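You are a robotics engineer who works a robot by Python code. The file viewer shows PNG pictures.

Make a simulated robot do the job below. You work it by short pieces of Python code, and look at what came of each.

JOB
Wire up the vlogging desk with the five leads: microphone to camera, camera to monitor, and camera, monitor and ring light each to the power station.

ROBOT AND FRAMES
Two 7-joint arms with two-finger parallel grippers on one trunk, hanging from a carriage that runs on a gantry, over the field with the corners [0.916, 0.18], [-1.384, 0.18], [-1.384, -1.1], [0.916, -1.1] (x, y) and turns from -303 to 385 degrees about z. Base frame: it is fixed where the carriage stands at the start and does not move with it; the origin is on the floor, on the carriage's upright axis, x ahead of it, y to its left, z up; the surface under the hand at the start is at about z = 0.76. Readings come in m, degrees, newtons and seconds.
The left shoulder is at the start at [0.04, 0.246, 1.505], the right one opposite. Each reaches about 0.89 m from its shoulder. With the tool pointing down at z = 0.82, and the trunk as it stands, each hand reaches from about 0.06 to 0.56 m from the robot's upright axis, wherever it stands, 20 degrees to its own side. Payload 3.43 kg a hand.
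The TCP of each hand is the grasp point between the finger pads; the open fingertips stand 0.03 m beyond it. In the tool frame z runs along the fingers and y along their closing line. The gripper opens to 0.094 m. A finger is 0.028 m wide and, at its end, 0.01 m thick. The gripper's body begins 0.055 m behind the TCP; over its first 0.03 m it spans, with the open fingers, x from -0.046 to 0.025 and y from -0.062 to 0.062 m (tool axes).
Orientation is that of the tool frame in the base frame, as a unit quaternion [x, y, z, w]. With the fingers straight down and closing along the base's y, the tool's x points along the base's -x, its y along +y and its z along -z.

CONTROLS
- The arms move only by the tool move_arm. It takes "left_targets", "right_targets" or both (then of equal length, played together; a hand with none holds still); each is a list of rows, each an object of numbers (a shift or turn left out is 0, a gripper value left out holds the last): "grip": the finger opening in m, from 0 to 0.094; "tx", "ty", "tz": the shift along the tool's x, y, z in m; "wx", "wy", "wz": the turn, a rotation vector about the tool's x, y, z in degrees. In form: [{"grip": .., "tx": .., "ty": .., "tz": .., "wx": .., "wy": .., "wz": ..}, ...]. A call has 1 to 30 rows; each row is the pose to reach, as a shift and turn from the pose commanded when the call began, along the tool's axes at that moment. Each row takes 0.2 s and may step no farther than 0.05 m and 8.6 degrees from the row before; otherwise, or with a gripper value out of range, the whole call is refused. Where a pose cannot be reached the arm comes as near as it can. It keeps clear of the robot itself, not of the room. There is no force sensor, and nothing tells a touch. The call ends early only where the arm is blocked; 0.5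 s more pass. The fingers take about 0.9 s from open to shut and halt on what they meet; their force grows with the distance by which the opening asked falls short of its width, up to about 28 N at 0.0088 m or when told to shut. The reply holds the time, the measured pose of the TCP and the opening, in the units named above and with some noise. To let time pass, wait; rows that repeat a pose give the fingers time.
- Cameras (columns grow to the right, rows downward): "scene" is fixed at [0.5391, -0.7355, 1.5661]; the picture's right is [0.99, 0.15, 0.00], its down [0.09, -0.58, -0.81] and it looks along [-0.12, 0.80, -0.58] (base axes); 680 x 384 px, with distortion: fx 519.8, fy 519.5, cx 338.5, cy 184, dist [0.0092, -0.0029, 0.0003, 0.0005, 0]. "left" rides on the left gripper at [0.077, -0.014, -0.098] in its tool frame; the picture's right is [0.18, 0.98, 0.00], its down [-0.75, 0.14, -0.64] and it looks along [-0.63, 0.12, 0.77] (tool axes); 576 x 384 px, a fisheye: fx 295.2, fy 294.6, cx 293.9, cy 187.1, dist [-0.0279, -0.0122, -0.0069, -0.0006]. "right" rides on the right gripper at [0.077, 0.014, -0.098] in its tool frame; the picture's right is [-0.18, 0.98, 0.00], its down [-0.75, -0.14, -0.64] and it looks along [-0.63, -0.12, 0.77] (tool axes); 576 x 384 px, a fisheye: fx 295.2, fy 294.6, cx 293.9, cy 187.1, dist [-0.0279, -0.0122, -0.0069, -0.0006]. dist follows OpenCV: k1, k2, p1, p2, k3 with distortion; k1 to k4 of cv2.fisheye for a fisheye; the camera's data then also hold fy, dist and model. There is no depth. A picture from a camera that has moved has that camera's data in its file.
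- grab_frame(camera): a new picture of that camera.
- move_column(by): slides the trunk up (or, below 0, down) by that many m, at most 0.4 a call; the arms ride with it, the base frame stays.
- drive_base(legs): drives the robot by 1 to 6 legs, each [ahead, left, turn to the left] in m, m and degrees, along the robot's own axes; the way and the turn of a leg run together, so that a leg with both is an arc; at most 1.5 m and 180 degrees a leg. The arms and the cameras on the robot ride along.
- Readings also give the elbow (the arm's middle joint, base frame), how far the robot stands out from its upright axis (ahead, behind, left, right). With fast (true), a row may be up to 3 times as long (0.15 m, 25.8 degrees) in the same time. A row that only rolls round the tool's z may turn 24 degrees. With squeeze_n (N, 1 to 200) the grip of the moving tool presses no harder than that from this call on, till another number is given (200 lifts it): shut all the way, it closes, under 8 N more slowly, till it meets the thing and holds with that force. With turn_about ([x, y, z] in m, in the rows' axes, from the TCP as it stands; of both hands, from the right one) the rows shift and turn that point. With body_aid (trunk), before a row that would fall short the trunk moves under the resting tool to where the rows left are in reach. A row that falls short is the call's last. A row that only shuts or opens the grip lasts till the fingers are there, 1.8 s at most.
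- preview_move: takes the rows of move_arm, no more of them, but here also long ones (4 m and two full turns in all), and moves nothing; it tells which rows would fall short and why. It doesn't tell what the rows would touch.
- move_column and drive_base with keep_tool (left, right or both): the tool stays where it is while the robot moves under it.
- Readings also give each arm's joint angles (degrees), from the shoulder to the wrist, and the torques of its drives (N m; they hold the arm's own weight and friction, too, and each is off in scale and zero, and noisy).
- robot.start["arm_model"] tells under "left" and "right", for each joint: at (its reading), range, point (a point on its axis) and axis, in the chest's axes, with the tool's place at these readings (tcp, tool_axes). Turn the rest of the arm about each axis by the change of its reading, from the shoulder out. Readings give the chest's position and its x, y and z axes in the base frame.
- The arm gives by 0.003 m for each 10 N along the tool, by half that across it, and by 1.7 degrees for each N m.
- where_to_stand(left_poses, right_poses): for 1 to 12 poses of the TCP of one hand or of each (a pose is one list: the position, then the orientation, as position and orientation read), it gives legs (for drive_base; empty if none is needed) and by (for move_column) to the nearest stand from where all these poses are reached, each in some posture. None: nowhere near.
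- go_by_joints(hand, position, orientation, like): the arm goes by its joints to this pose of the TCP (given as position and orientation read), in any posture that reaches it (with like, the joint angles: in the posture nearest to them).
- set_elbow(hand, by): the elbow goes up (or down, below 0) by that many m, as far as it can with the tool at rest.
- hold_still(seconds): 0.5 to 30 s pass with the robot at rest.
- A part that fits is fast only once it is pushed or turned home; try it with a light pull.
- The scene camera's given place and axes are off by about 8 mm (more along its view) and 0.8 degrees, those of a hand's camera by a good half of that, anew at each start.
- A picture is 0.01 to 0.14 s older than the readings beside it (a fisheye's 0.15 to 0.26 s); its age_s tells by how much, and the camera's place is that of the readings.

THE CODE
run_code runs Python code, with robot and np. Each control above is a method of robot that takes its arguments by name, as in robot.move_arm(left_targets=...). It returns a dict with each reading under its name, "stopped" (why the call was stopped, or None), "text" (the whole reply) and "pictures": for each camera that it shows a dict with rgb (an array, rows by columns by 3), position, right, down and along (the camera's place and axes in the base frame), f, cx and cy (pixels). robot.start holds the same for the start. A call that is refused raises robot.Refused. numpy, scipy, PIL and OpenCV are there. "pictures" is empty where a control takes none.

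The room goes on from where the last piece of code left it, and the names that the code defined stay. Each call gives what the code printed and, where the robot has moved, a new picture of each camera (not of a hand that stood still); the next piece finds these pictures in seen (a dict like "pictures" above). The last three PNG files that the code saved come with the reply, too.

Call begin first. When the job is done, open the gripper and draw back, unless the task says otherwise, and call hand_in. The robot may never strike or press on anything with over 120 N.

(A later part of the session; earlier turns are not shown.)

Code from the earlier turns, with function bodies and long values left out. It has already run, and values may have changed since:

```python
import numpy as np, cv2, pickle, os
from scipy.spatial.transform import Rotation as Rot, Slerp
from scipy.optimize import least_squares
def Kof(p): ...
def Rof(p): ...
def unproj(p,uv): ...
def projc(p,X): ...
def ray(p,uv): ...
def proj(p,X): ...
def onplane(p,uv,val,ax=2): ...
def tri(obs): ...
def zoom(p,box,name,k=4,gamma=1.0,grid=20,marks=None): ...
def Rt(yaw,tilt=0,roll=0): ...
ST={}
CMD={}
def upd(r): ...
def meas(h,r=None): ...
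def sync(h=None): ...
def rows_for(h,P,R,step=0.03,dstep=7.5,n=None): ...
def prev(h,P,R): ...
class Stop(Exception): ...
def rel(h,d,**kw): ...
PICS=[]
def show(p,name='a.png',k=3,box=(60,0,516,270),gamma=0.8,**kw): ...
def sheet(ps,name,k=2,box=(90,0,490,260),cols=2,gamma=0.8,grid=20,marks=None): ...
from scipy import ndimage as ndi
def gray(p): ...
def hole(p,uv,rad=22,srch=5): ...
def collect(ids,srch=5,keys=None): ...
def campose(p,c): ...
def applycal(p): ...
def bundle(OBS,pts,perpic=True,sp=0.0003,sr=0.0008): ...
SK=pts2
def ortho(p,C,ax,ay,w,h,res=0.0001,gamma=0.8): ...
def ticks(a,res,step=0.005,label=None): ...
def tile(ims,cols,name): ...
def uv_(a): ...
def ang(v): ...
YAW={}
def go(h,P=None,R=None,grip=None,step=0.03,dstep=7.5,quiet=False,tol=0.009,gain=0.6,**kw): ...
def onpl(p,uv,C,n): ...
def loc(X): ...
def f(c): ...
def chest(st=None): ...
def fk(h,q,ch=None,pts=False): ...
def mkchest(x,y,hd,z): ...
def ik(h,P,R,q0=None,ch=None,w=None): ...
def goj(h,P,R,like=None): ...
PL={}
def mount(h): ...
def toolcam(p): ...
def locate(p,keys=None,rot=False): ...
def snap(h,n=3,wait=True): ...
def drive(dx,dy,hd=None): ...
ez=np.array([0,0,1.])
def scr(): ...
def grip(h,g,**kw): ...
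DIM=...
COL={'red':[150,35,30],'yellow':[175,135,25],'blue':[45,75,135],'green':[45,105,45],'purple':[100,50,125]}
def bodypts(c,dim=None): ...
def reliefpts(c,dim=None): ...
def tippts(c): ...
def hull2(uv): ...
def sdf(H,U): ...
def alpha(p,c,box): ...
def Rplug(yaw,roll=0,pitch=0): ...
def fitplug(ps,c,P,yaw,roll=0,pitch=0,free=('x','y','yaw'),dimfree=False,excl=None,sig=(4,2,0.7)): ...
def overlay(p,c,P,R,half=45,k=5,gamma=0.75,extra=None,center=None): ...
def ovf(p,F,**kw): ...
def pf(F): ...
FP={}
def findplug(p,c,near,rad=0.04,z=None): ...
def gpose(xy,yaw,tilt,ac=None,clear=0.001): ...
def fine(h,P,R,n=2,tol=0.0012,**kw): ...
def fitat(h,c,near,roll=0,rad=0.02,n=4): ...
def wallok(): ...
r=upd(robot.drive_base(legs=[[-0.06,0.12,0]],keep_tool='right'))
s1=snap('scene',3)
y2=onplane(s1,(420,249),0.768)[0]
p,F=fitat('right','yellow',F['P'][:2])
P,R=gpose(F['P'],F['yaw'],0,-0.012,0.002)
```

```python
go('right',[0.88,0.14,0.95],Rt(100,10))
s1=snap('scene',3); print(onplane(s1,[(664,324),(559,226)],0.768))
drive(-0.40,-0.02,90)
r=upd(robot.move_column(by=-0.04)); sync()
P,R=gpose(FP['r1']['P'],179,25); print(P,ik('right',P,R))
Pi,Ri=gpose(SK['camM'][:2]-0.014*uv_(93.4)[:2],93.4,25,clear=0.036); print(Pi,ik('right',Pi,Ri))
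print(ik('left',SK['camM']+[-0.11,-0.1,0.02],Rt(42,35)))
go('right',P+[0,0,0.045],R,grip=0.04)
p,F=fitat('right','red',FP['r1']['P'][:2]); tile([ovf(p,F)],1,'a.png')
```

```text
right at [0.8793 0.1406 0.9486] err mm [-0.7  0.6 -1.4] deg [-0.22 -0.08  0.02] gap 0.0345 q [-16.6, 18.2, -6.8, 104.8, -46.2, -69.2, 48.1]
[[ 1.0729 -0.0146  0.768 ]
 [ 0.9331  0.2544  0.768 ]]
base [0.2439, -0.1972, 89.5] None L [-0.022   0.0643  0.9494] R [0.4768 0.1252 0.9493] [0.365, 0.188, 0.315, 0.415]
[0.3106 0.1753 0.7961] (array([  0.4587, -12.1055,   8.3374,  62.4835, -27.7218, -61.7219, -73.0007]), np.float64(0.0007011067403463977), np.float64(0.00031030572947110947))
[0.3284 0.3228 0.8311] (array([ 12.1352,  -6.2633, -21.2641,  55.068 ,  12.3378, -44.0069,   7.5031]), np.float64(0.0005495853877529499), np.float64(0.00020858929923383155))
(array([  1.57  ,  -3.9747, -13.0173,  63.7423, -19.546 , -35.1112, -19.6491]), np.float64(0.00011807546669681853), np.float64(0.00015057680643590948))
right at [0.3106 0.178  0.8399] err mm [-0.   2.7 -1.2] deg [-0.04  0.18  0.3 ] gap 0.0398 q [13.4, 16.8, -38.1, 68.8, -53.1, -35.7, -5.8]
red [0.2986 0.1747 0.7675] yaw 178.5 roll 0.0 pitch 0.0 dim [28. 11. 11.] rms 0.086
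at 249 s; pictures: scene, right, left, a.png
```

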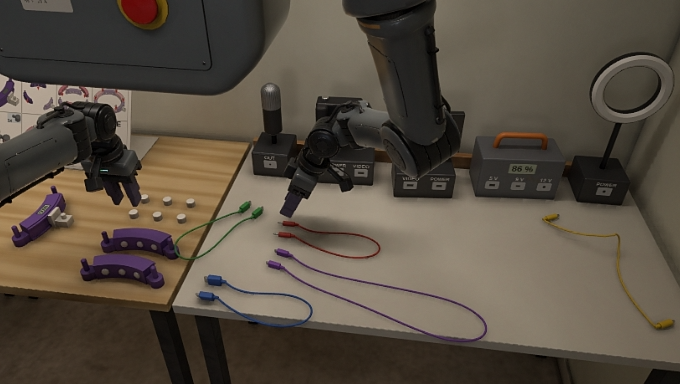

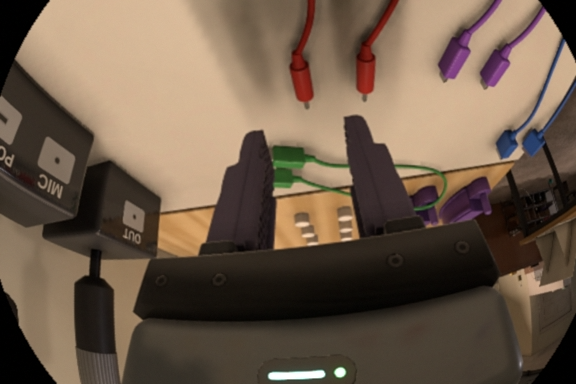

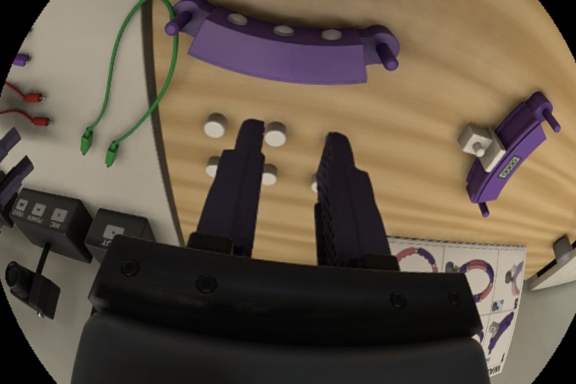

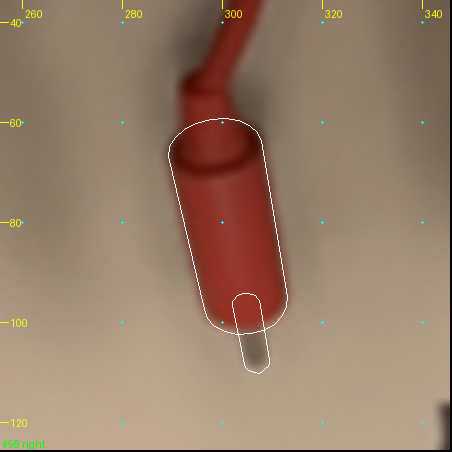

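```python
Pp=(F['P']+FP['r1']['P'])/2; yw=178.7
P,R=gpose(Pp,yw,25,-0.0135,0.0005)
go('right',P+[0,0,0.015],R,grip=0.03); fine('right',P,R,step=0.005)
p0=snap('right'); F0=fitplug([p0],'red',Pp,yw); pf(F0)
grip('right',0); p1=snap('right')
go('right',P+[0,0,0.05],R,step=0.01); p2=snap('right')
tile([overlay(q,'red',Pp+[0,0,dz],Rplug(yw),half=50,k=5) for q,dz in((p0,0),(p1,0),(p2,0.05))],3,'a.png')
```

```text
right at [0.3111 0.1738 0.811 ] err mm [-0.3 -1.   0.4] deg [-0.16  0.07  0.04] gap 0.0297 q [13.9, 15.3, -39.8, 62.4, -48.3, -32.6, -10.2]
right fine [0.3102 0.1734 0.7952] [-1.2 -1.4 -0.4] [14.8, 14.1, -40.8, 58.0, -46.1, -30.5, -12.8]
red [0.297  0.1751 0.7675] yaw 178.4 roll 0.0 pitch 0.0 dim [28. 11. 11.] rms 0.123
right gap 0.0111 pos [0.3115 0.1749 0.7961] tq [11.3, -0.19, 3.6, 7.22, -0.13, 0.34, 0.11]
right at [0.3137 0.1745 0.8458] err mm [ 2.3 -0.3  0.2] deg [ 0.51  0.06 -0.1 ] gap 0.0111 q [12.3, 18.0, -37.9, 71.6, -53.1, -36.2, -4.4]
at 255 s; pictures: scene, right, a.png
```

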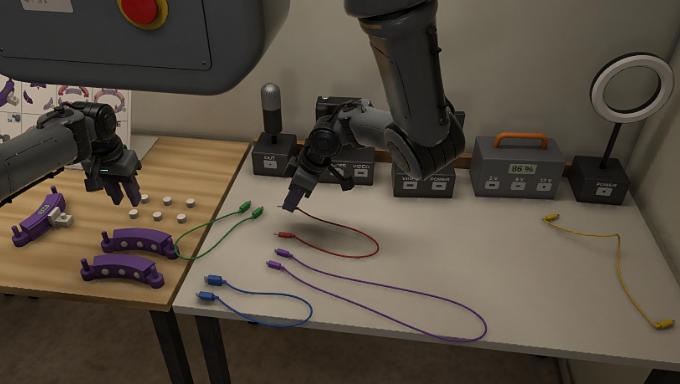

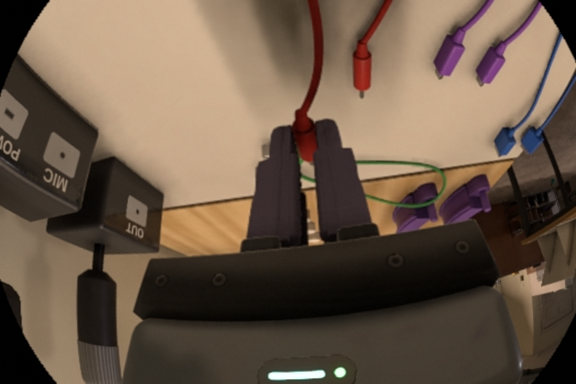

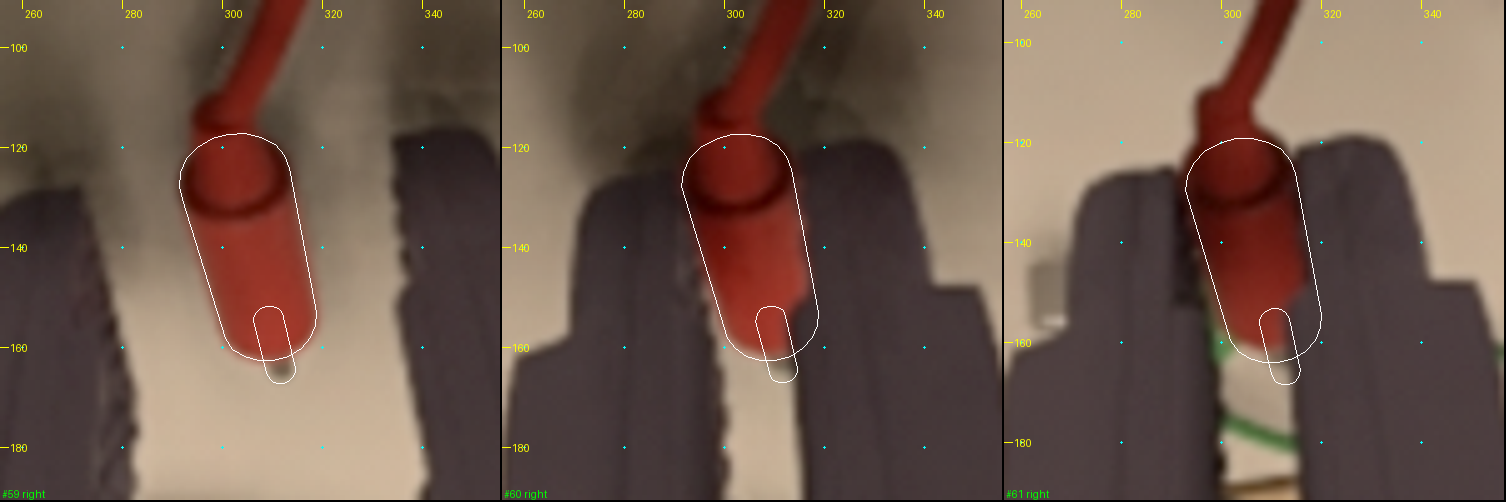

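```python
IH={}
def setih(h,c,Pp,Rp,tp,tR):
    t=tR.T@(Pp-tp); t[1]=0; IH[h]=dict(c=c,t=t,R=tR.T@Rp); print('in hand',t)
setih('right','red',Pp,Rplug(yw),P,R)
def toolfor(h,Pp,Rp):
    R=Rp@IH[h]['R'].T; return np.array(Pp)-R@IH[h]['t'],R
def plugat(h,pose):
    return pose[0]+pose[1]@IH[h]['t'],pose[1]@IH[h]['R']
def gop(h,Pp,Rp,**kw): return go(h,*toolfor(h,Pp,Rp),**kw)
gop('right',[0.32,0.22,0.83],Rplug(135),step=0.015,dstep=6)
gop('right',[0.33,0.26,0.83],Rplug(93),step=0.015,dstep=6)
go('left',[0.12,0.2,0.92],Rt(40,25),grip=0.094)
go('left',[0.235,0.25,0.835],Rt(3,45))
pl=snap('left',6); pr=snap('right',6,False)
Pq,Rq=plugat('right',(pr['tp'],pr['tR']))
tile([overlay(pl,'red',Pq,Rq,half=50,k=7),overlay(pr,'red',Pq,Rq,half=50,k=7)],2,'a.png')
```

```text
in hand [-0.0003  0.      0.0312]
right at [0.3292 0.2107 0.8594] err mm [-0.3  0.2  1.3] deg [ 0.15 -0.3  -0.  ] gap 0.0111 q [1.6, 15.6, -31.3, 82.1, -27.0, -46.4, 14.0]
right at [0.3304 0.2462 0.8574] err mm [-0.3 -0.3 -0.7] deg [-0.25 -0.07 -0.11] gap 0.011 q [2.5, 7.5, -37.4, 77.7, 11.4, -54.0, 24.9]
left at [0.1203 0.2012 0.9208] err mm [0.3 1.2 0.8] deg [-0.11  0.02 -0.14] gap 0.0936 q [-11.0, -5.6, 3.2, 96.5, -39.0, -65.3, -16.3]
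left at [0.2366 0.251  0.8366] err mm [1.6 1.  1.6] deg [ 0.03 -0.18  0.24] gap 0.0936 q [20.9, -5.3, 5.4, 33.6, -53.0, -39.2, -49.4]
at 264 s; pictures: scene, right, left, a.png
```

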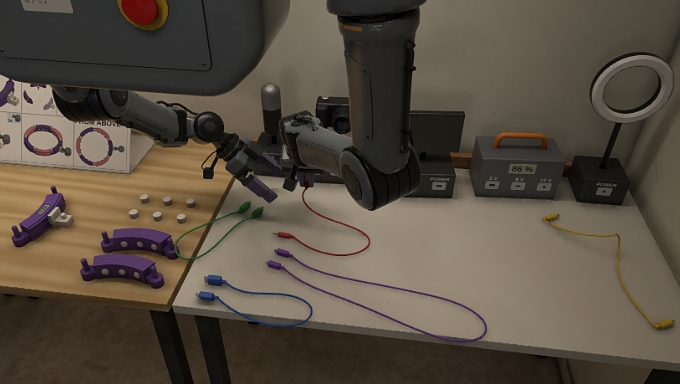

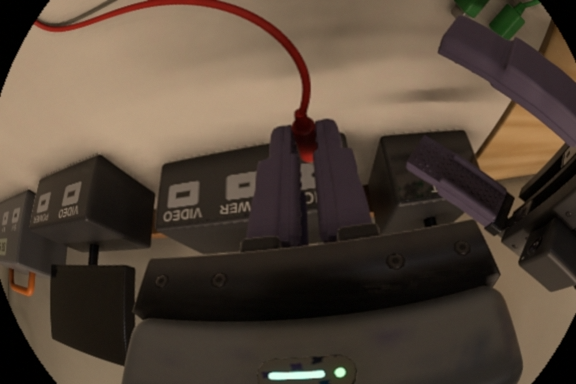

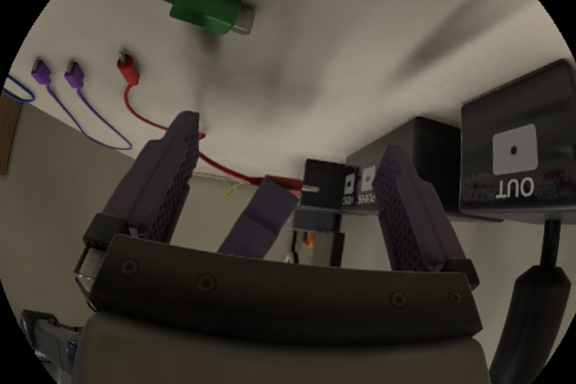

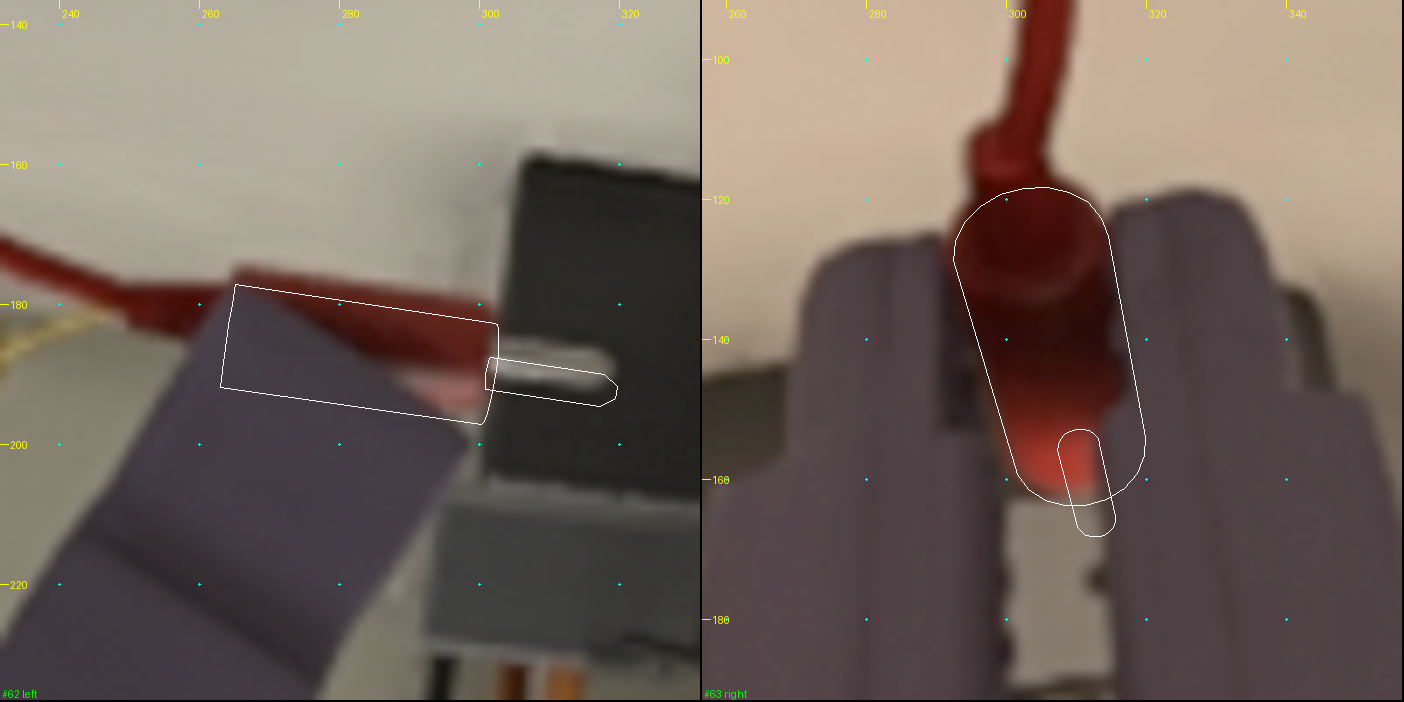

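```python
def hpose(h,p):
    return p['all'][h]
def side_update(h,pobs,pown,uv_tip,uv_rear,rear=-0.024,apply=True):
    c=IH[h]['c']; tp,tR=pown['tp'],pown['tR']
    X=onpl(pobs,[uv_tip,uv_rear],tp,tR[:,1]); Xt=(X-tp)@tR
    d=Xt[0]-Xt[1]; L=np.linalg.norm(d); d/=L; l=DIM[c][0]/2+DIM[c][3]
    old=IH[h]['R'][:,0]; rot,_=Rot.align_vectors([d],[old]); t=Xt[0]-d*l
    print('len',L,'exp',l-rear,'dt',((t-IH[h]['t'])*1000).round(1),'drot',rot.as_rotvec(degrees=True).round(1))
    if apply: IH[h]['t']=t; IH[h]['R']=rot.as_matrix()@IH[h]['R']
side_update('right',pl,pr,(319.3,188.8),(249.5,180.3))
def tiplen(h): c=IH[h]['c']; return DIM[c][0]/2+DIM[c][3]
def target(h,k,d,dx=0,dz=0,roll=0,pitch=0):
    f=uv_(YAW[k]); e=uv_(YAW[k]-90); Rp=Rplug(YAW[k],roll,pitch)
    return toolfor(h,SK[k]-f*d-Rp[:,0]*tiplen(h)+e*dx+ez*dz,Rp)
go('left',[0.2,0.23,0.85],Rt(25,40))
fine('right',*target('right','camM',0.012),step=0.012)
go('left',SK['camM']+[-0.095,-0.085,0.022],Rt(42,40))
def look(k,h='right',o='left',half=30,kk=12):
    pl=snap(o,6); pr=snap(h,6,False); Pq,Rq=plugat(h,(pr['tp'],pr['tR'])); tip=Pq+Rq[:,0]*tiplen(h)
    tile([overlay(q,IH[h]['c'],Pq,Rq,half=half,k=kk,extra=proj(q,SK[k]),center=(tip+SK[k])/2) for q in(pl,pr)],2,'a.png')
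    f=uv_(YAW[k]); e=uv_(YAW[k]-90); d=tip-SK[k]; print('tip rel socket: lat %.1f fwd %.1f up %.1f'%(d@e*1000,d@f*1000,d[2]*1000),'tq',ST[h+'_joint torques'])
    return pl,pr
pl,pr=look('camM')
```

```text
len 0.052698139024222164 exp 0.052000000000000005 dt [ 1.3 -0.   1.7] drot [0.  1.4 0. ]
left at [0.201  0.228  0.8503] err mm [ 1.  -2.   0.3] deg [ 0.07 -0.12  0.21] gap 0.0936 q [-0.4, -8.2, 5.2, 68.0, -42.5, -43.5, -34.6]
right fine [0.3291 0.2967 0.8329] [-0.8  0.2  0.3] [10.1, 3.1, -34.7, 62.9, 7.4, -46.4, 25.2]
left at [0.2315 0.2652 0.8231] err mm [-0.3 -0.  -1.6] deg [ 0.26  0.05 -0.26] gap 0.0936 q [2.5, -10.9, -1.9, 59.3, -21.2, -31.9, -32.2]
tip rel socket: lat -0.1 fwd -11.7 up 0.8 tq [11.22, -3.31, 1.84, 8.44, 0.39, 0.34, 0.13]
at 269 s; pictures: scene, right, left, a.png
```

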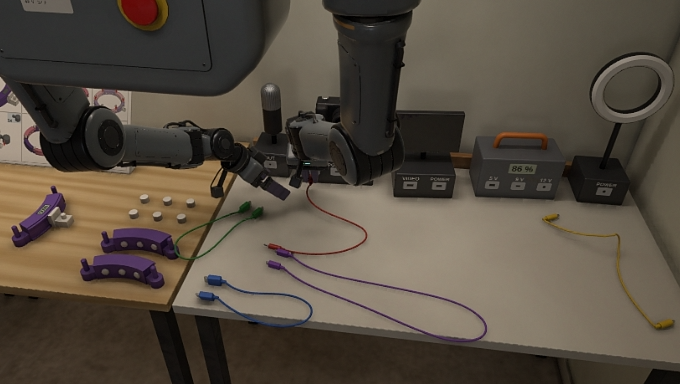

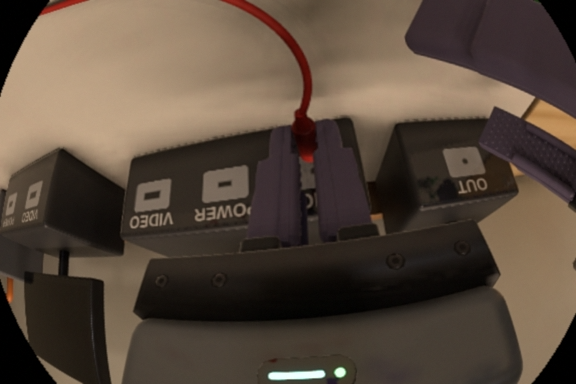

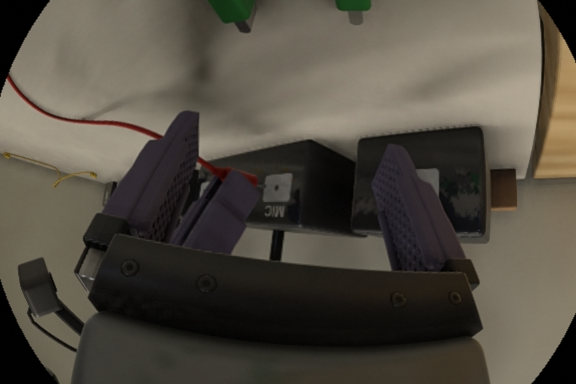

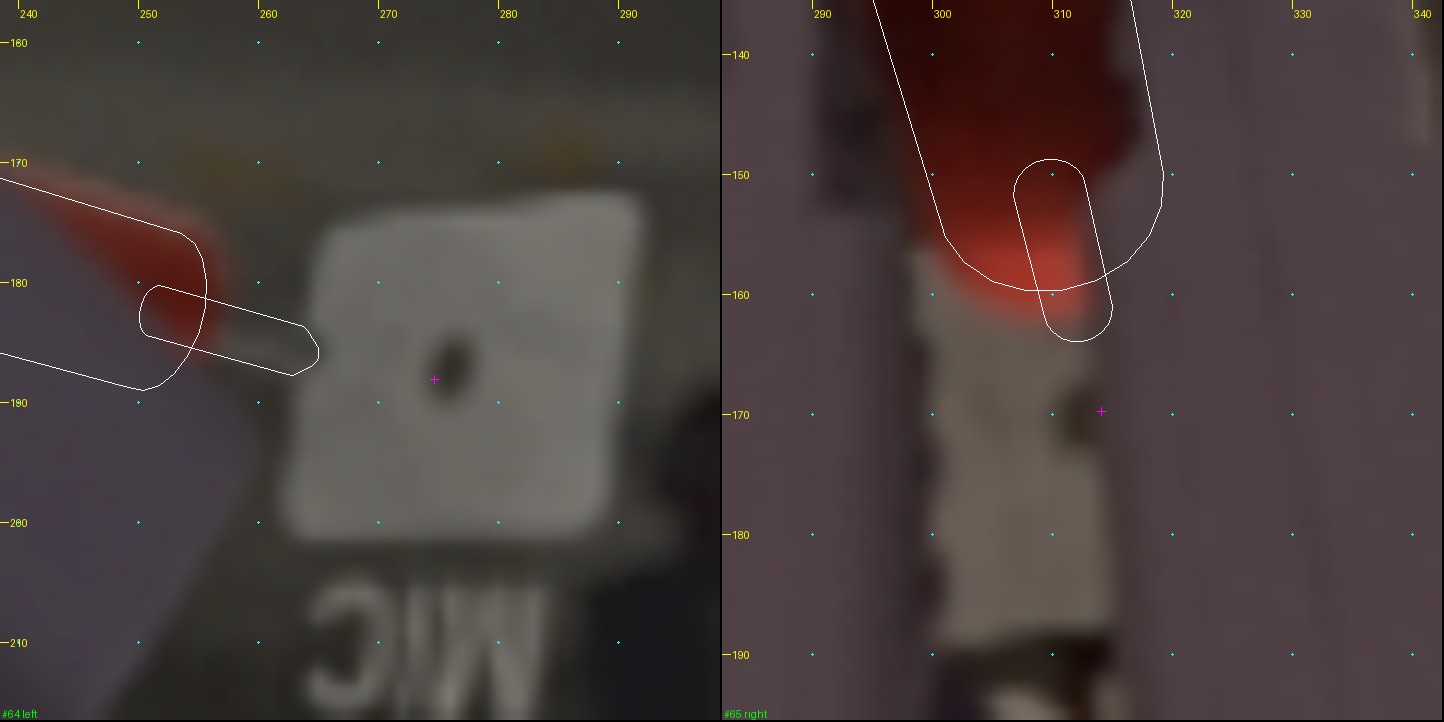

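```python
lib4=r'''
def shifted(p,d):
    q=dict(p); q['position']=p['position']+d[:3]; R=Rot.from_rotvec(d[3:]).as_matrix()@Rof(p); q['right'],q['down'],q['along']=R.T; q['d']=d; return q
def anchor(p,keys,manual={},main=None):
    O=[(k,u) for i,k,u in collect([p['id']],keys=keys) if k not in manual]+[(k,np.array(u)) for k,u in manual.items()]
    if not O: print('  no anchor',p['cam']); return shifted(p,np.zeros(6))
    X=np.array([SK[k] for k,u in O]); U=np.array([u for k,u in O]); R=Rof(p); w=np.array([0.1 if k==main else 0.25 for k,u in O])[:,None]
    def f(d):
        Rr=Rot.from_rotvec(d[3:]).as_matrix()@R
        return np.r_[((projc(p,(X-p['position']-d[:3])@Rr)-U)/w).ravel(),d[:3]/0.001,d[3:]/0.0012]
    s=least_squares(f,np.zeros(6),x_scale=1e-3,loss='soft_l1'); print('  anchor',p['cam'],[k for k,u in O],(s.x[:3]*1000).round(1),'res',(s.fun[:-6].reshape(-1,2)*w).round(1).tolist())
    return shifted(p,s.x)
def raybox(o,D,lo,hi):
    with np.errstate(divide='ignore',invalid='ignore'):
        a=(np.array(lo)-o)/D; b=(np.array(hi)-o)/D
    return np.minimum(a,b).max(1)<np.maximum(a,b).min(1)
def mkexcl(tp,tR,gap,m=0.001):
    def ex_(p,U):
        o=(p['position']-tp)@tR; D=ray(p,U)@tR; s=np.sign(o[1]); o=o*[1,s,1]; D=D*[1,s,1]; g=gap/2
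        own=np.linalg.norm(o)<0.14 and o[2]<-0.09 and abs(o[1])<0.02; mm=0.0006 if own else m
        e=raybox(o,D,[-.014-mm,g+(0.0008 if own else -mm),-0.001],[.014+mm,g+.012,.0295+mm])|raybox(o,D,[-.014-mm,g-0.0042-mm,-0.06],[.014+mm,g+.02,0.0+mm])
        return e
    return ex_
def measure(k,pl,pr,keys,h='right',manl={},manr={},update=False,draw=True,free=('x','y','z','pitch'),half=30,kk=12):
    c=IH[h]['c']; ql=anchor(pl,keys,manl,k); qr=anchor(pr,keys,manr,k)
    dR=Rot.from_rotvec(qr['d'][3:]).as_matrix(); tp=qr['position']+dR@(pr['tp']-pr['position']); tR=dR@pr['tR']
    Pq,Rq=plugat(h,(tp,tR)); e=Rot.from_matrix(Rq).as_euler('ZYX',degrees=True)
    F=fitplug([ql,qr],c,Pq,e[0],e[2],-e[1],free=free,excl=mkexcl(tp,tR,ST[h+'_finger_gap']),sig=(1.5,0.7))
    Rp=Rplug(F['yaw'],F['roll'],F['pitch']); tip=F['P']+Rp[:,0]*tiplen(h)
    f=uv_(YAW[k]); ee=uv_(YAW[k]-90); d=tip-SK[k]; d=np.array([d@ee,d@f,d[2]])
    d0=Pq+Rq[:,0]*tiplen(h)-SK[k]; d0=np.array([d0@ee,d0@f,d0[2]])
    print('FIT tip lat,fwd,up',(d*1000).round(1),'(by own camera+in-hand',(d0*1000).round(1),') yaw %.1f pitch %.1f roll %.1f rms %.3f'%(F['yaw']-YAW[k],F['pitch'],F['roll'],F['rms']),'inhand',((F['P']-tp)@tR*1000).round(1))
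    if update: IH[h]['t']=(F['P']-tp)@tR; IH[h]['R']=tR.T@Rp
    if draw: tile([overlay(q,c,F['P'],Rp,half=half,k=kk,extra=proj(q,SK[k]),center=tip-Rp[:,0]*0.012,gamma=0.6) for q in(ql,qr)],2,'a.png')
    return d,F
'''
open('lib4.py','w').write(lib4); exec(lib4)
CAMK=['camM','camP','camV']
d,F=measure('camM',pl,pr,CAMK,half=36,kk=11)
```

```text
anchor left ['camM'] [ 0.8 -0.6  0.8] res [[-0.0, 0.0]]
  anchor right ['camP', 'camV'] [-0.1  0.  -0.3] res [[-0.0, -0.0], [0.0, -0.0]]
FIT tip lat,fwd,up [  0.4 -10.4   0.9] (by own camera+in-hand [ -0.2 -11.7   0.5] ) yaw 0.2 pitch 0.9 roll 0.1 rms 0.320 inhand [-0.2 -0.5 33.4]
at 269 s; pictures: a.png
```

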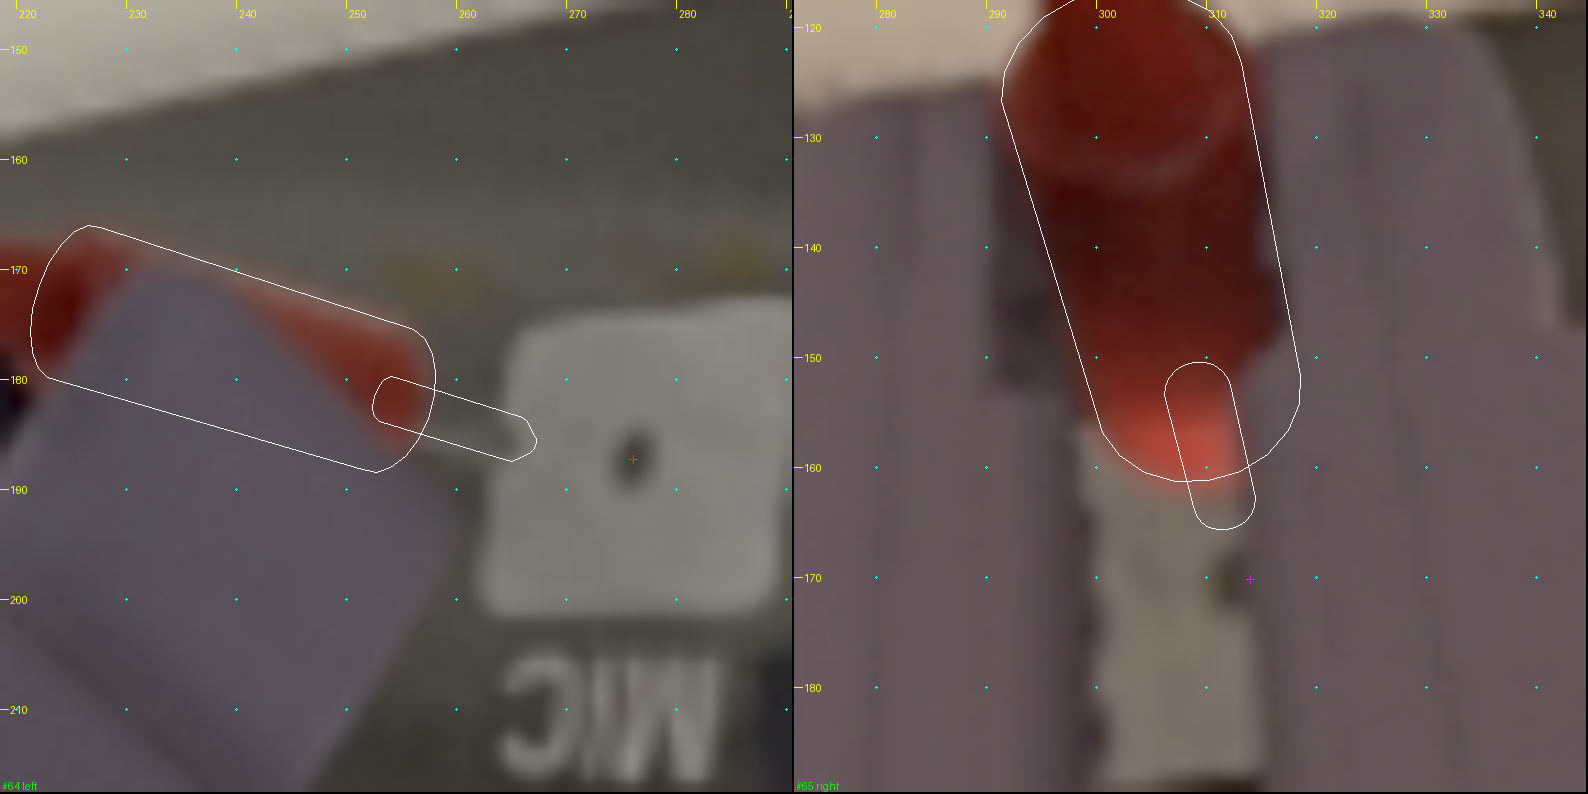

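```python
def alpha(p,c,box):
    x0,y0,x1,y1=box; a=p['rgb'][y0:y1,x0:x1].astype(float)
    bg={'left':[170,165,150],'right':[175,153,130],'scene':[150,140,125]}[p['cam']]; bg=np.array(bg,float); bg/=np.linalg.norm(bg)
    col=np.array(COL[c],float)*(np.array([1.04,.96,.9]) if p['cam']=='right' else 1); v=col-(col@bg)*bg; v/=np.linalg.norm(v)
    s=a@v; I=np.linalg.norm(a,axis=2); s0=s-{'red':0.06,'yellow':0.03,'green':0.02,'blue':0.05,'purple':0.05}[c]*I
    sm=ndi.gaussian_filter(s0,0.6); g=np.percentile(sm,99)
    ref=np.maximum(ndi.maximum_filter(sm,size=5)*0.9,0.22*g)
    return np.clip(s0/ref,0,1)
for n in FP:
    F0=FP[n]; F1=fitplug([PL[F0['c']]],F0['c'],F0['P'],F0['yaw'],F0['roll'],dimfree=True,sig=(1.5,0.7)); pf(F1)
for q in (PICS[58],PICS[59]): pf(fitplug([q],'red',Pp,179,dimfree=True,sig=(1.5,.7)))
d,F=measure('camM',pl,pr,CAMK,half=36,kk=11)
```

```text
green [0.1773 0.2171 0.77  ] yaw 64.0 roll 90.0 pitch 0.0 dim [26.8 17.  10. ] rms 0.066
green [0.2128 0.2003 0.77  ] yaw 64.3 roll 90.0 pitch 0.0 dim [26.6 16.8 10.1] rms 0.059
blue [ 0.1842 -0.0277  0.7725] yaw 178.8 roll 90.0 pitch 0.0 dim [26.9 20.3 10.8] rms 0.055
blue [ 0.182  -0.0722  0.7725] yaw 179.5 roll 90.0 pitch 0.0 dim [28.5  8.8 11.4] rms 0.076
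purple [0.3065 0.0748 0.7685] yaw 166.1 roll 90.0 pitch 0.0 dim [26.8 13.4  8.6] rms 0.072
purple [0.297  0.0361 0.7685] yaw 166.1 roll 90.0 pitch 0.0 dim [26.8 14.3  8.9] rms 0.048
red [0.2973 0.1751 0.7675] yaw 178.7 roll 0.0 pitch 0.0 dim [27.6 11.4 11. ] rms 0.066
red [0.2963 0.1356 0.7675] yaw 179.2 roll 0.0 pitch 0.0 dim [27.7 11.5 11. ] rms 0.065
red [0.299  0.1747 0.7675] yaw 178.6 roll 0.0 pitch 0.0 dim [27.2 11.1 11. ] rms 0.055
red [0.298  0.1751 0.7675] yaw 178.5 roll 0.0 pitch 0.0 dim [27.6 11.3 11. ] rms 0.098
  anchor left ['camM'] [ 0.8 -0.6  0.8] res [[-0.0, 0.0]]
  anchor right ['camP', 'camV'] [-0.1  0.  -0.3] res [[-0.0, -0.0], [0.0, -0.0]]
FIT tip lat,fwd,up [  0.4 -11.    1.2] (by own camera+in-hand [ -0.2 -11.7   0.5] ) yaw 0.2 pitch 0.7 roll 0.1 rms 0.135 inhand [ 0.2 -0.6 32.8]
at 269 s; pictures: a.png
```

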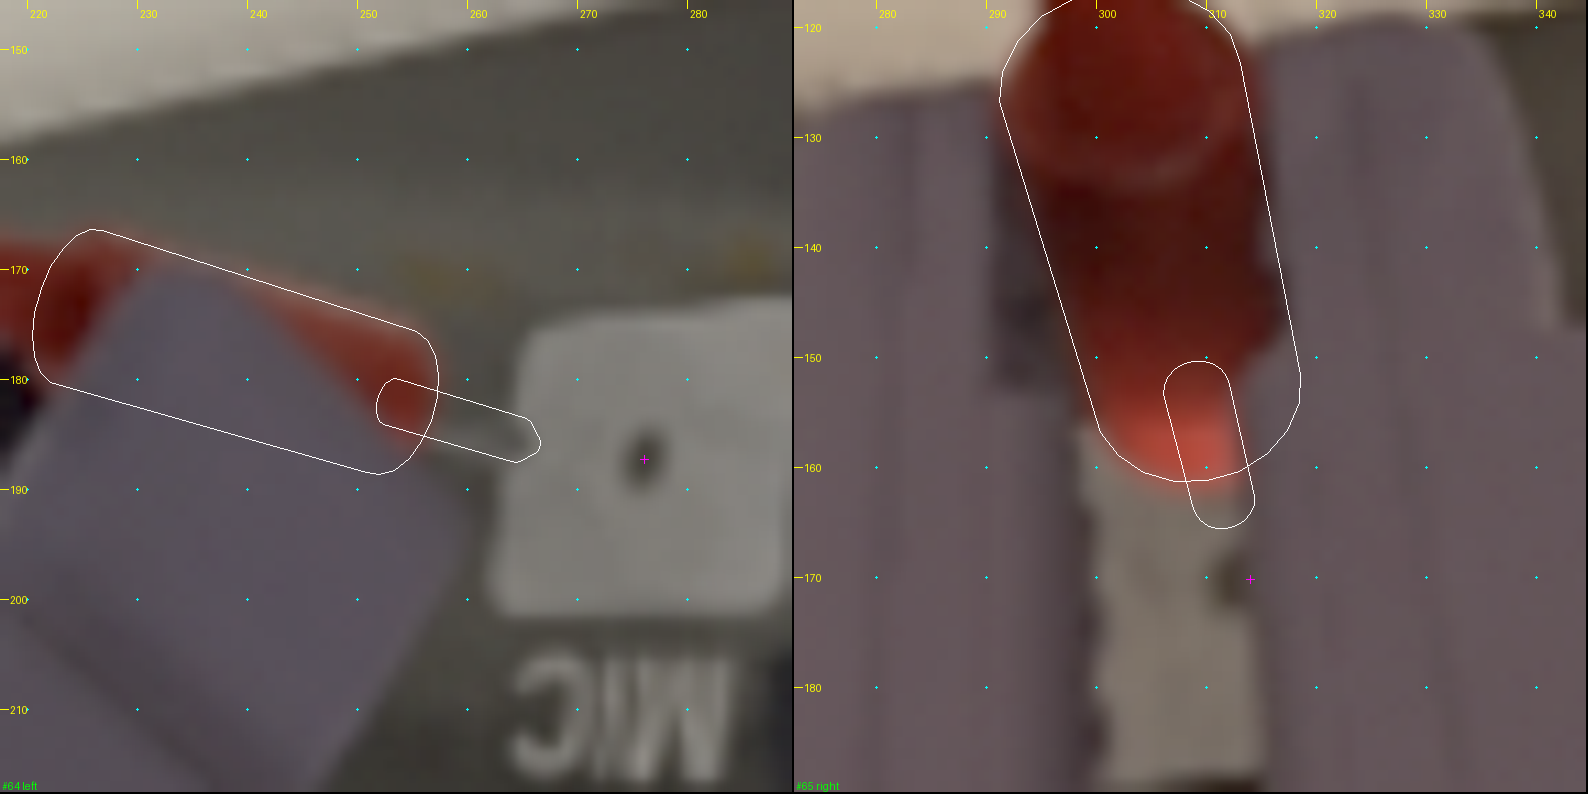

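```python
DIM.update(red=[0.0276,0.0114,0.0114,0.0135],green=[0.027,0.017,0.010,0.009],blue=[0.027,0.0203,0.011,0.0085],purple=[0.027,0.0135,0.0087,0.006],yellow=[0.0276,0.0118,0.0118,0.009])
def nudge(k,lat=0,fwd=0,up=0,h='right',step=0.002,**kw):
    d=(uv_(YAW[k]-90)*lat+uv_(YAW[k])*fwd+ez*up)/1000
    return rel(h,d,gain=0,quiet=True,step=step,tol=0.03,**kw)
def both(h='right',o='left',n=5):
    pl=snap(o,n); pr=snap(h,n,False); return pl,pr
def jac(h):
    q=np.array(ST[h+'_joint angles']); p0,R0_=fk(h,q); J=np.zeros((6,7))
    for i in range(7):
        d=np.zeros(7); d[i]=0.05; p,R=fk(h,q+d); J[:3,i]=(p-p0)/np.radians(.05); J[3:,i]=Rot.from_matrix(R@R0_.T).as_rotvec()/np.radians(.05)
    return J
def tq(h,n=4):
    T=[]
    for i in range(n): T.append(upd(robot.hold_still(seconds=0.5))[h+'_joint torques'])
    return np.mean(T,0)
def force(h,k,T0,T=None):
    T=np.array(ST[h+'_joint torques']) if T is None else T; J=jac(h)[:3]; w=1/np.array([.8,.8,.4,.4,.15,.15,.15])
    Fv=np.linalg.lstsq((J.T*w[:,None]),(T-T0)*w,rcond=None)[0]
    return np.array([Fv@uv_(YAW[k]-90),Fv@uv_(YAW[k]),Fv[2]])
nudge('camM',-0.4,8,-1.1)
pl,pr=both(); d,F=measure('camM',pl,pr,CAMK,half=36,kk=11,update=True); T0=tq('right'); print(T0)
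```

```text
no anchor left
  anchor right ['camP', 'camV'] [-0.5  0.  -0.6] res [[0.0, 0.0], [0.0, -0.0]]
FIT tip lat,fwd,up [-0.4 -2.5 -1.4] (by own camera+in-hand [-1.1 -4.2 -1.1] ) yaw 0.3 pitch 0.8 roll 0.0 rms 0.138 inhand [-0.3 -0.7 34.3]
[11.6625 -3.2775  1.9225  8.57    0.3825  0.395   0.1   ]
at 273 s; pictures: scene, right, a.png
```

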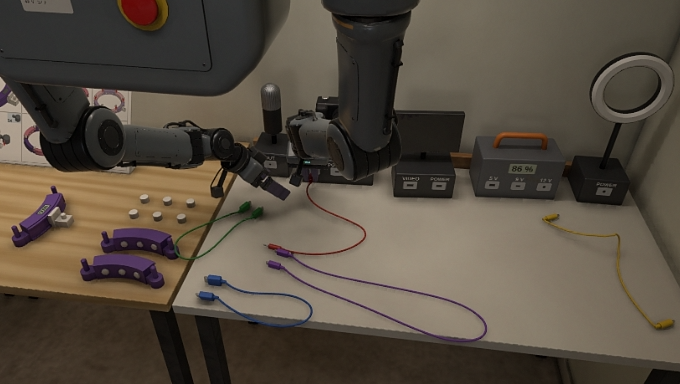

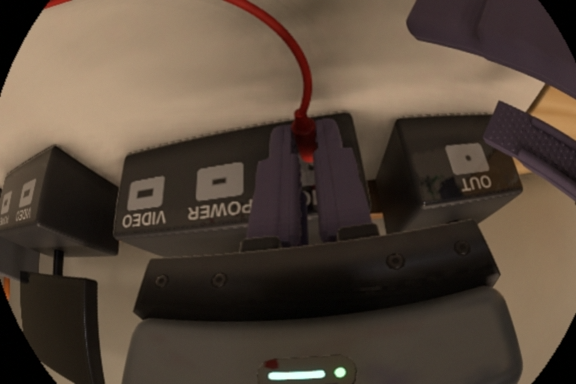

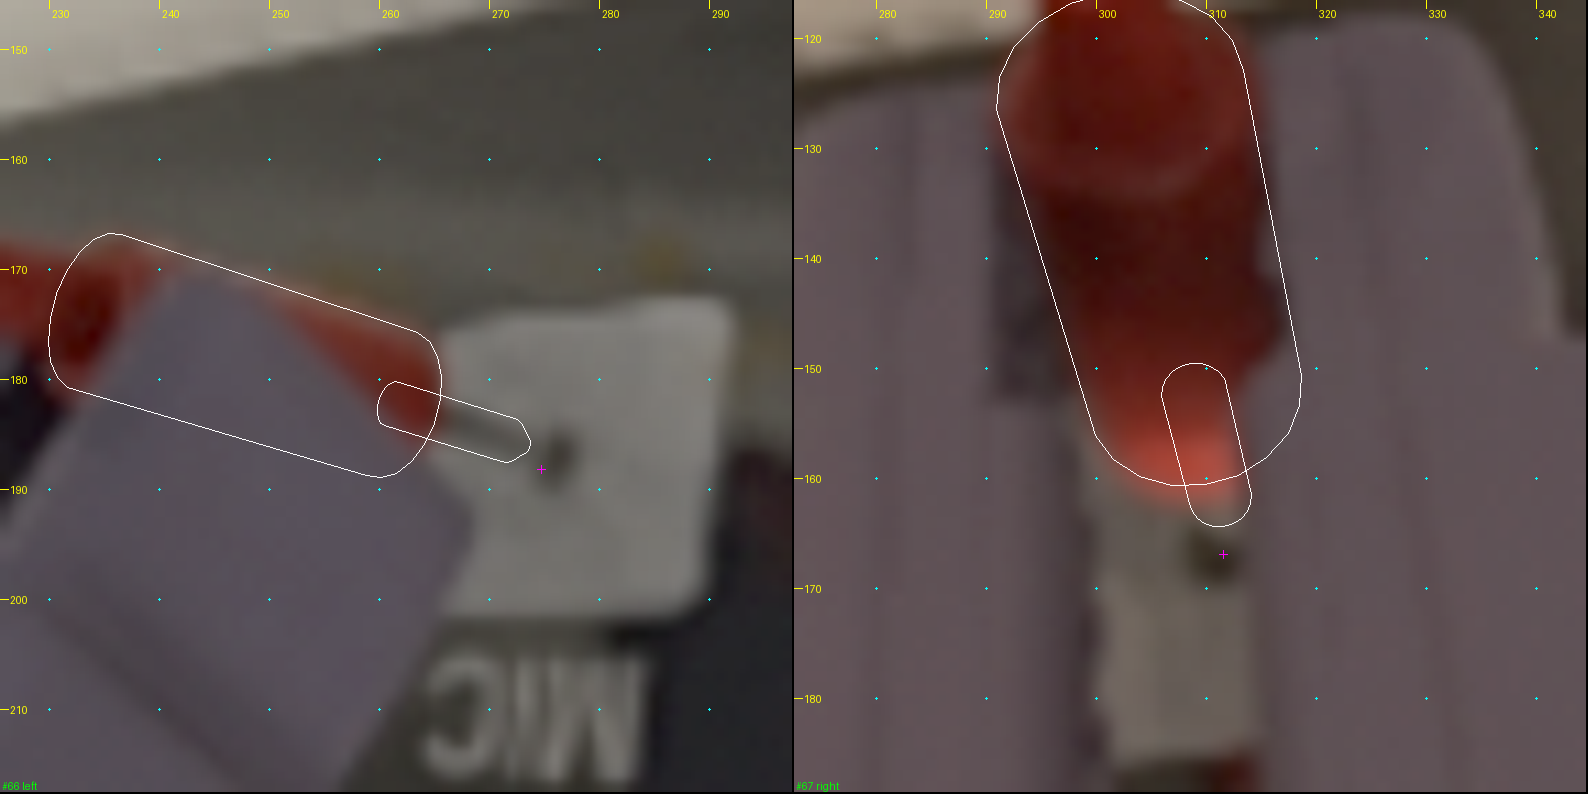

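```python
src=open('lib3.py').read()
i=src.index('def fitplug'); j=src.index('def overlay')
fp=src[i:j].replace("k=sdf(H[0],U)<m-1","k=(sdf(H[0],U)<m-1)&((sdf(H[1],U)>2.5)|(excl is None))")
exec(fp)
ANCH={}
_anchor=anchor
def anchor(p,keys,manual={},main=None):
    A=ANCH.get(p['cam'])
    if A is not None and np.allclose(A['cmd'][0],p['cmd'][0],atol=1e-5) and p['cam']==OBSV:
        q=dict(p)
        for k in('position','right','down','along','d'): q[k]=A[k]
        return q
    q=_anchor(p,keys,manual,main)
    if np.abs(q['d']).max()>0: ANCH[p['cam']]=q
    return q
OBSV='left'
d,F=measure('camM',PICS[64],PICS[65],CAMK,draw=False)
d,F=measure('camM',pl,pr,CAMK,half=36,kk=11,update=True)
```

```text
anchor left ['camM'] [ 0.8 -0.6  0.8] res [[-0.0, 0.0]]
  anchor right ['camP', 'camV'] [-0.1  0.  -0.3] res [[-0.0, -0.0], [0.0, -0.0]]
FIT tip lat,fwd,up [  0.5 -11.5   1. ] (by own camera+in-hand [  0.5 -10.7   0.2] ) yaw 0.2 pitch 0.6 roll 0.1 rms 0.132 inhand [ 0.1 -0.7 33. ]
  anchor right ['camP', 'camV'] [-0.5  0.  -0.6] res [[0.0, 0.0], [0.0, -0.0]]
FIT tip lat,fwd,up [-0.4 -3.9 -0.3] (by own camera+in-hand [-0.4 -2.5 -1.4] ) yaw 0.3 pitch 1.2 roll 0.0 rms 0.136 inhand [ 0.6 -0.7 32.9]
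at 273 s; pictures: a.png
```

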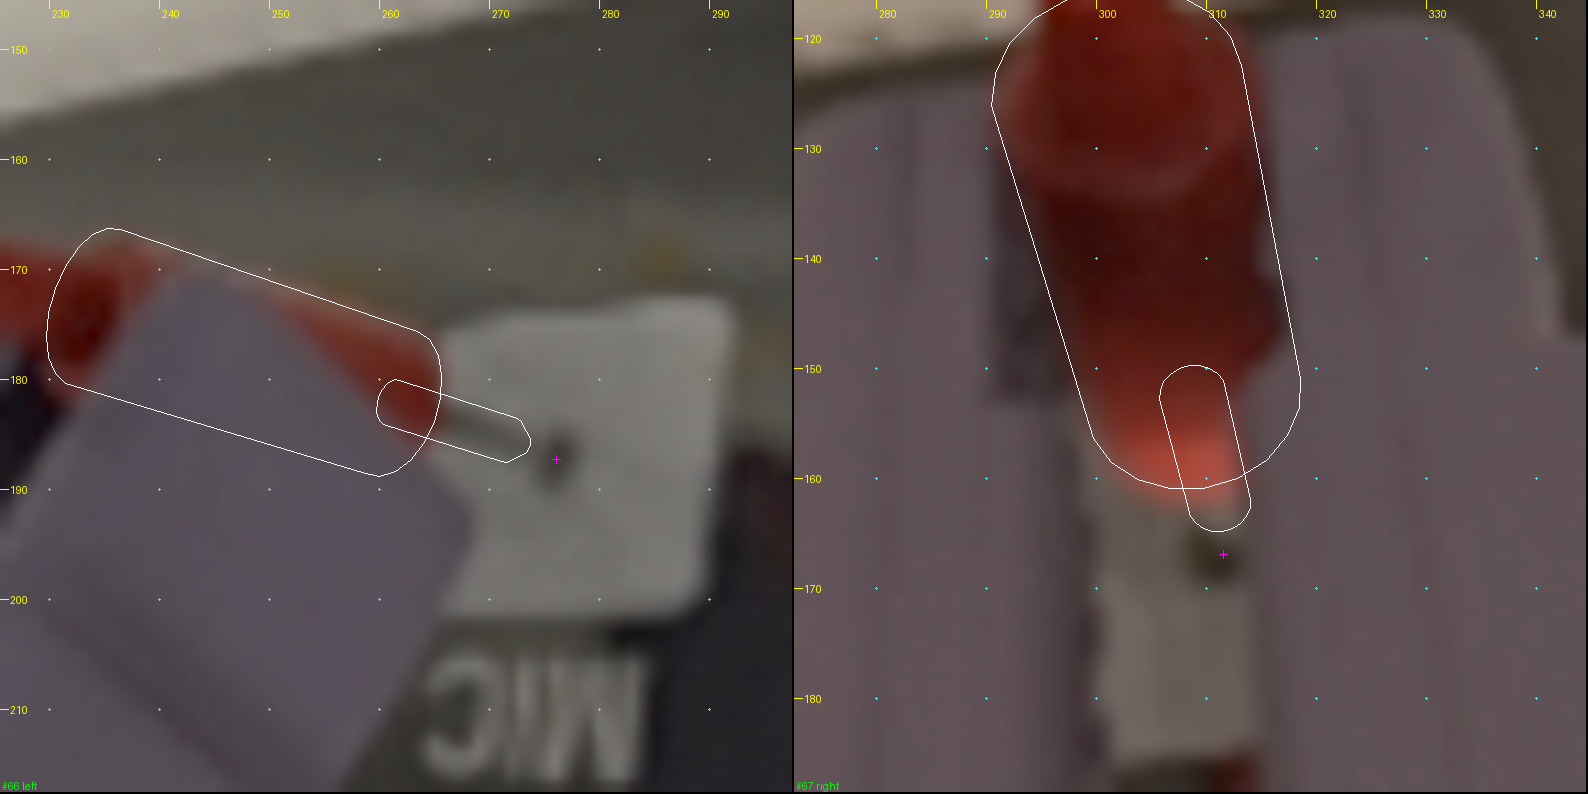

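```python
def stepin(k,keys,lat=0,fwd=0,up=0,h='right',draw=True):
    nudge(k,lat,fwd,up,h); pl,pr=both(h,OBSV); T=tq(h,2)
    d,F=measure(k,pl,pr,keys,h,half=36,kk=11,draw=draw); Fv=force(h,k,T0,T); print('   force lat,fwd,up',Fv.round(1),'cmd-meas',((CMD[h][0]-pr['tp'])*1000).round(1)); return d,Fv
for lat,fwd,up in[(0.6,2.5,0.2),(0,3,0),(0,3,0)]:
    d,Fv=stepin('camM',CAMK,lat,fwd,up)
    if Fv[1]>6: break
```

```text
anchor right ['camP', 'camV'] [-0.4  0.2 -0. ] res [[0.0, -0.0], [0.0, 0.0]]
FIT tip lat,fwd,up [ 0.4 -1.9  0.9] (by own camera+in-hand [ 0.4 -2.   0.7] ) yaw 0.3 pitch 1.7 roll 0.1 rms 0.138 inhand [ 0.6 -0.7 32.9]
   force lat,fwd,up [ 0.2  0.1 -0.4] cmd-meas [-0.8  0.4 -0.7]
  anchor right ['camP', 'camV'] [-0.9  0.1  0.2] res [[0.0, -0.1], [-0.0, 0.1]]
FIT tip lat,fwd,up [0.5 1.1 1.3] (by own camera+in-hand [0.5 1.2 0.8] ) yaw 0.2 pitch 2.0 roll 0.1 rms 0.136 inhand [ 0.6 -0.6 32.8]
   force lat,fwd,up [-0.4  0.5  1.1] cmd-meas [-1.2  0.1 -0.7]
  anchor right ['camM', 'camP', 'camV'] [-1.5 -1.6 -0.6] res [[0.0, -0.1], [-0.3, 1.5], [0.2, 0.8]]
FIT tip lat,fwd,up [-0.4  0.6 -0. ] (by own camera+in-hand [-0.2  1.  -0.7] ) yaw 0.3 pitch 1.0 roll -0.3 rms 0.146 inhand [ 0.7 -0.5 32.1]
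   force lat,fwd,up [-0.9  1.9  1.2] cmd-meas [-1.   1.6 -0. ]
at 280 s; pictures: scene, right, a.png
```

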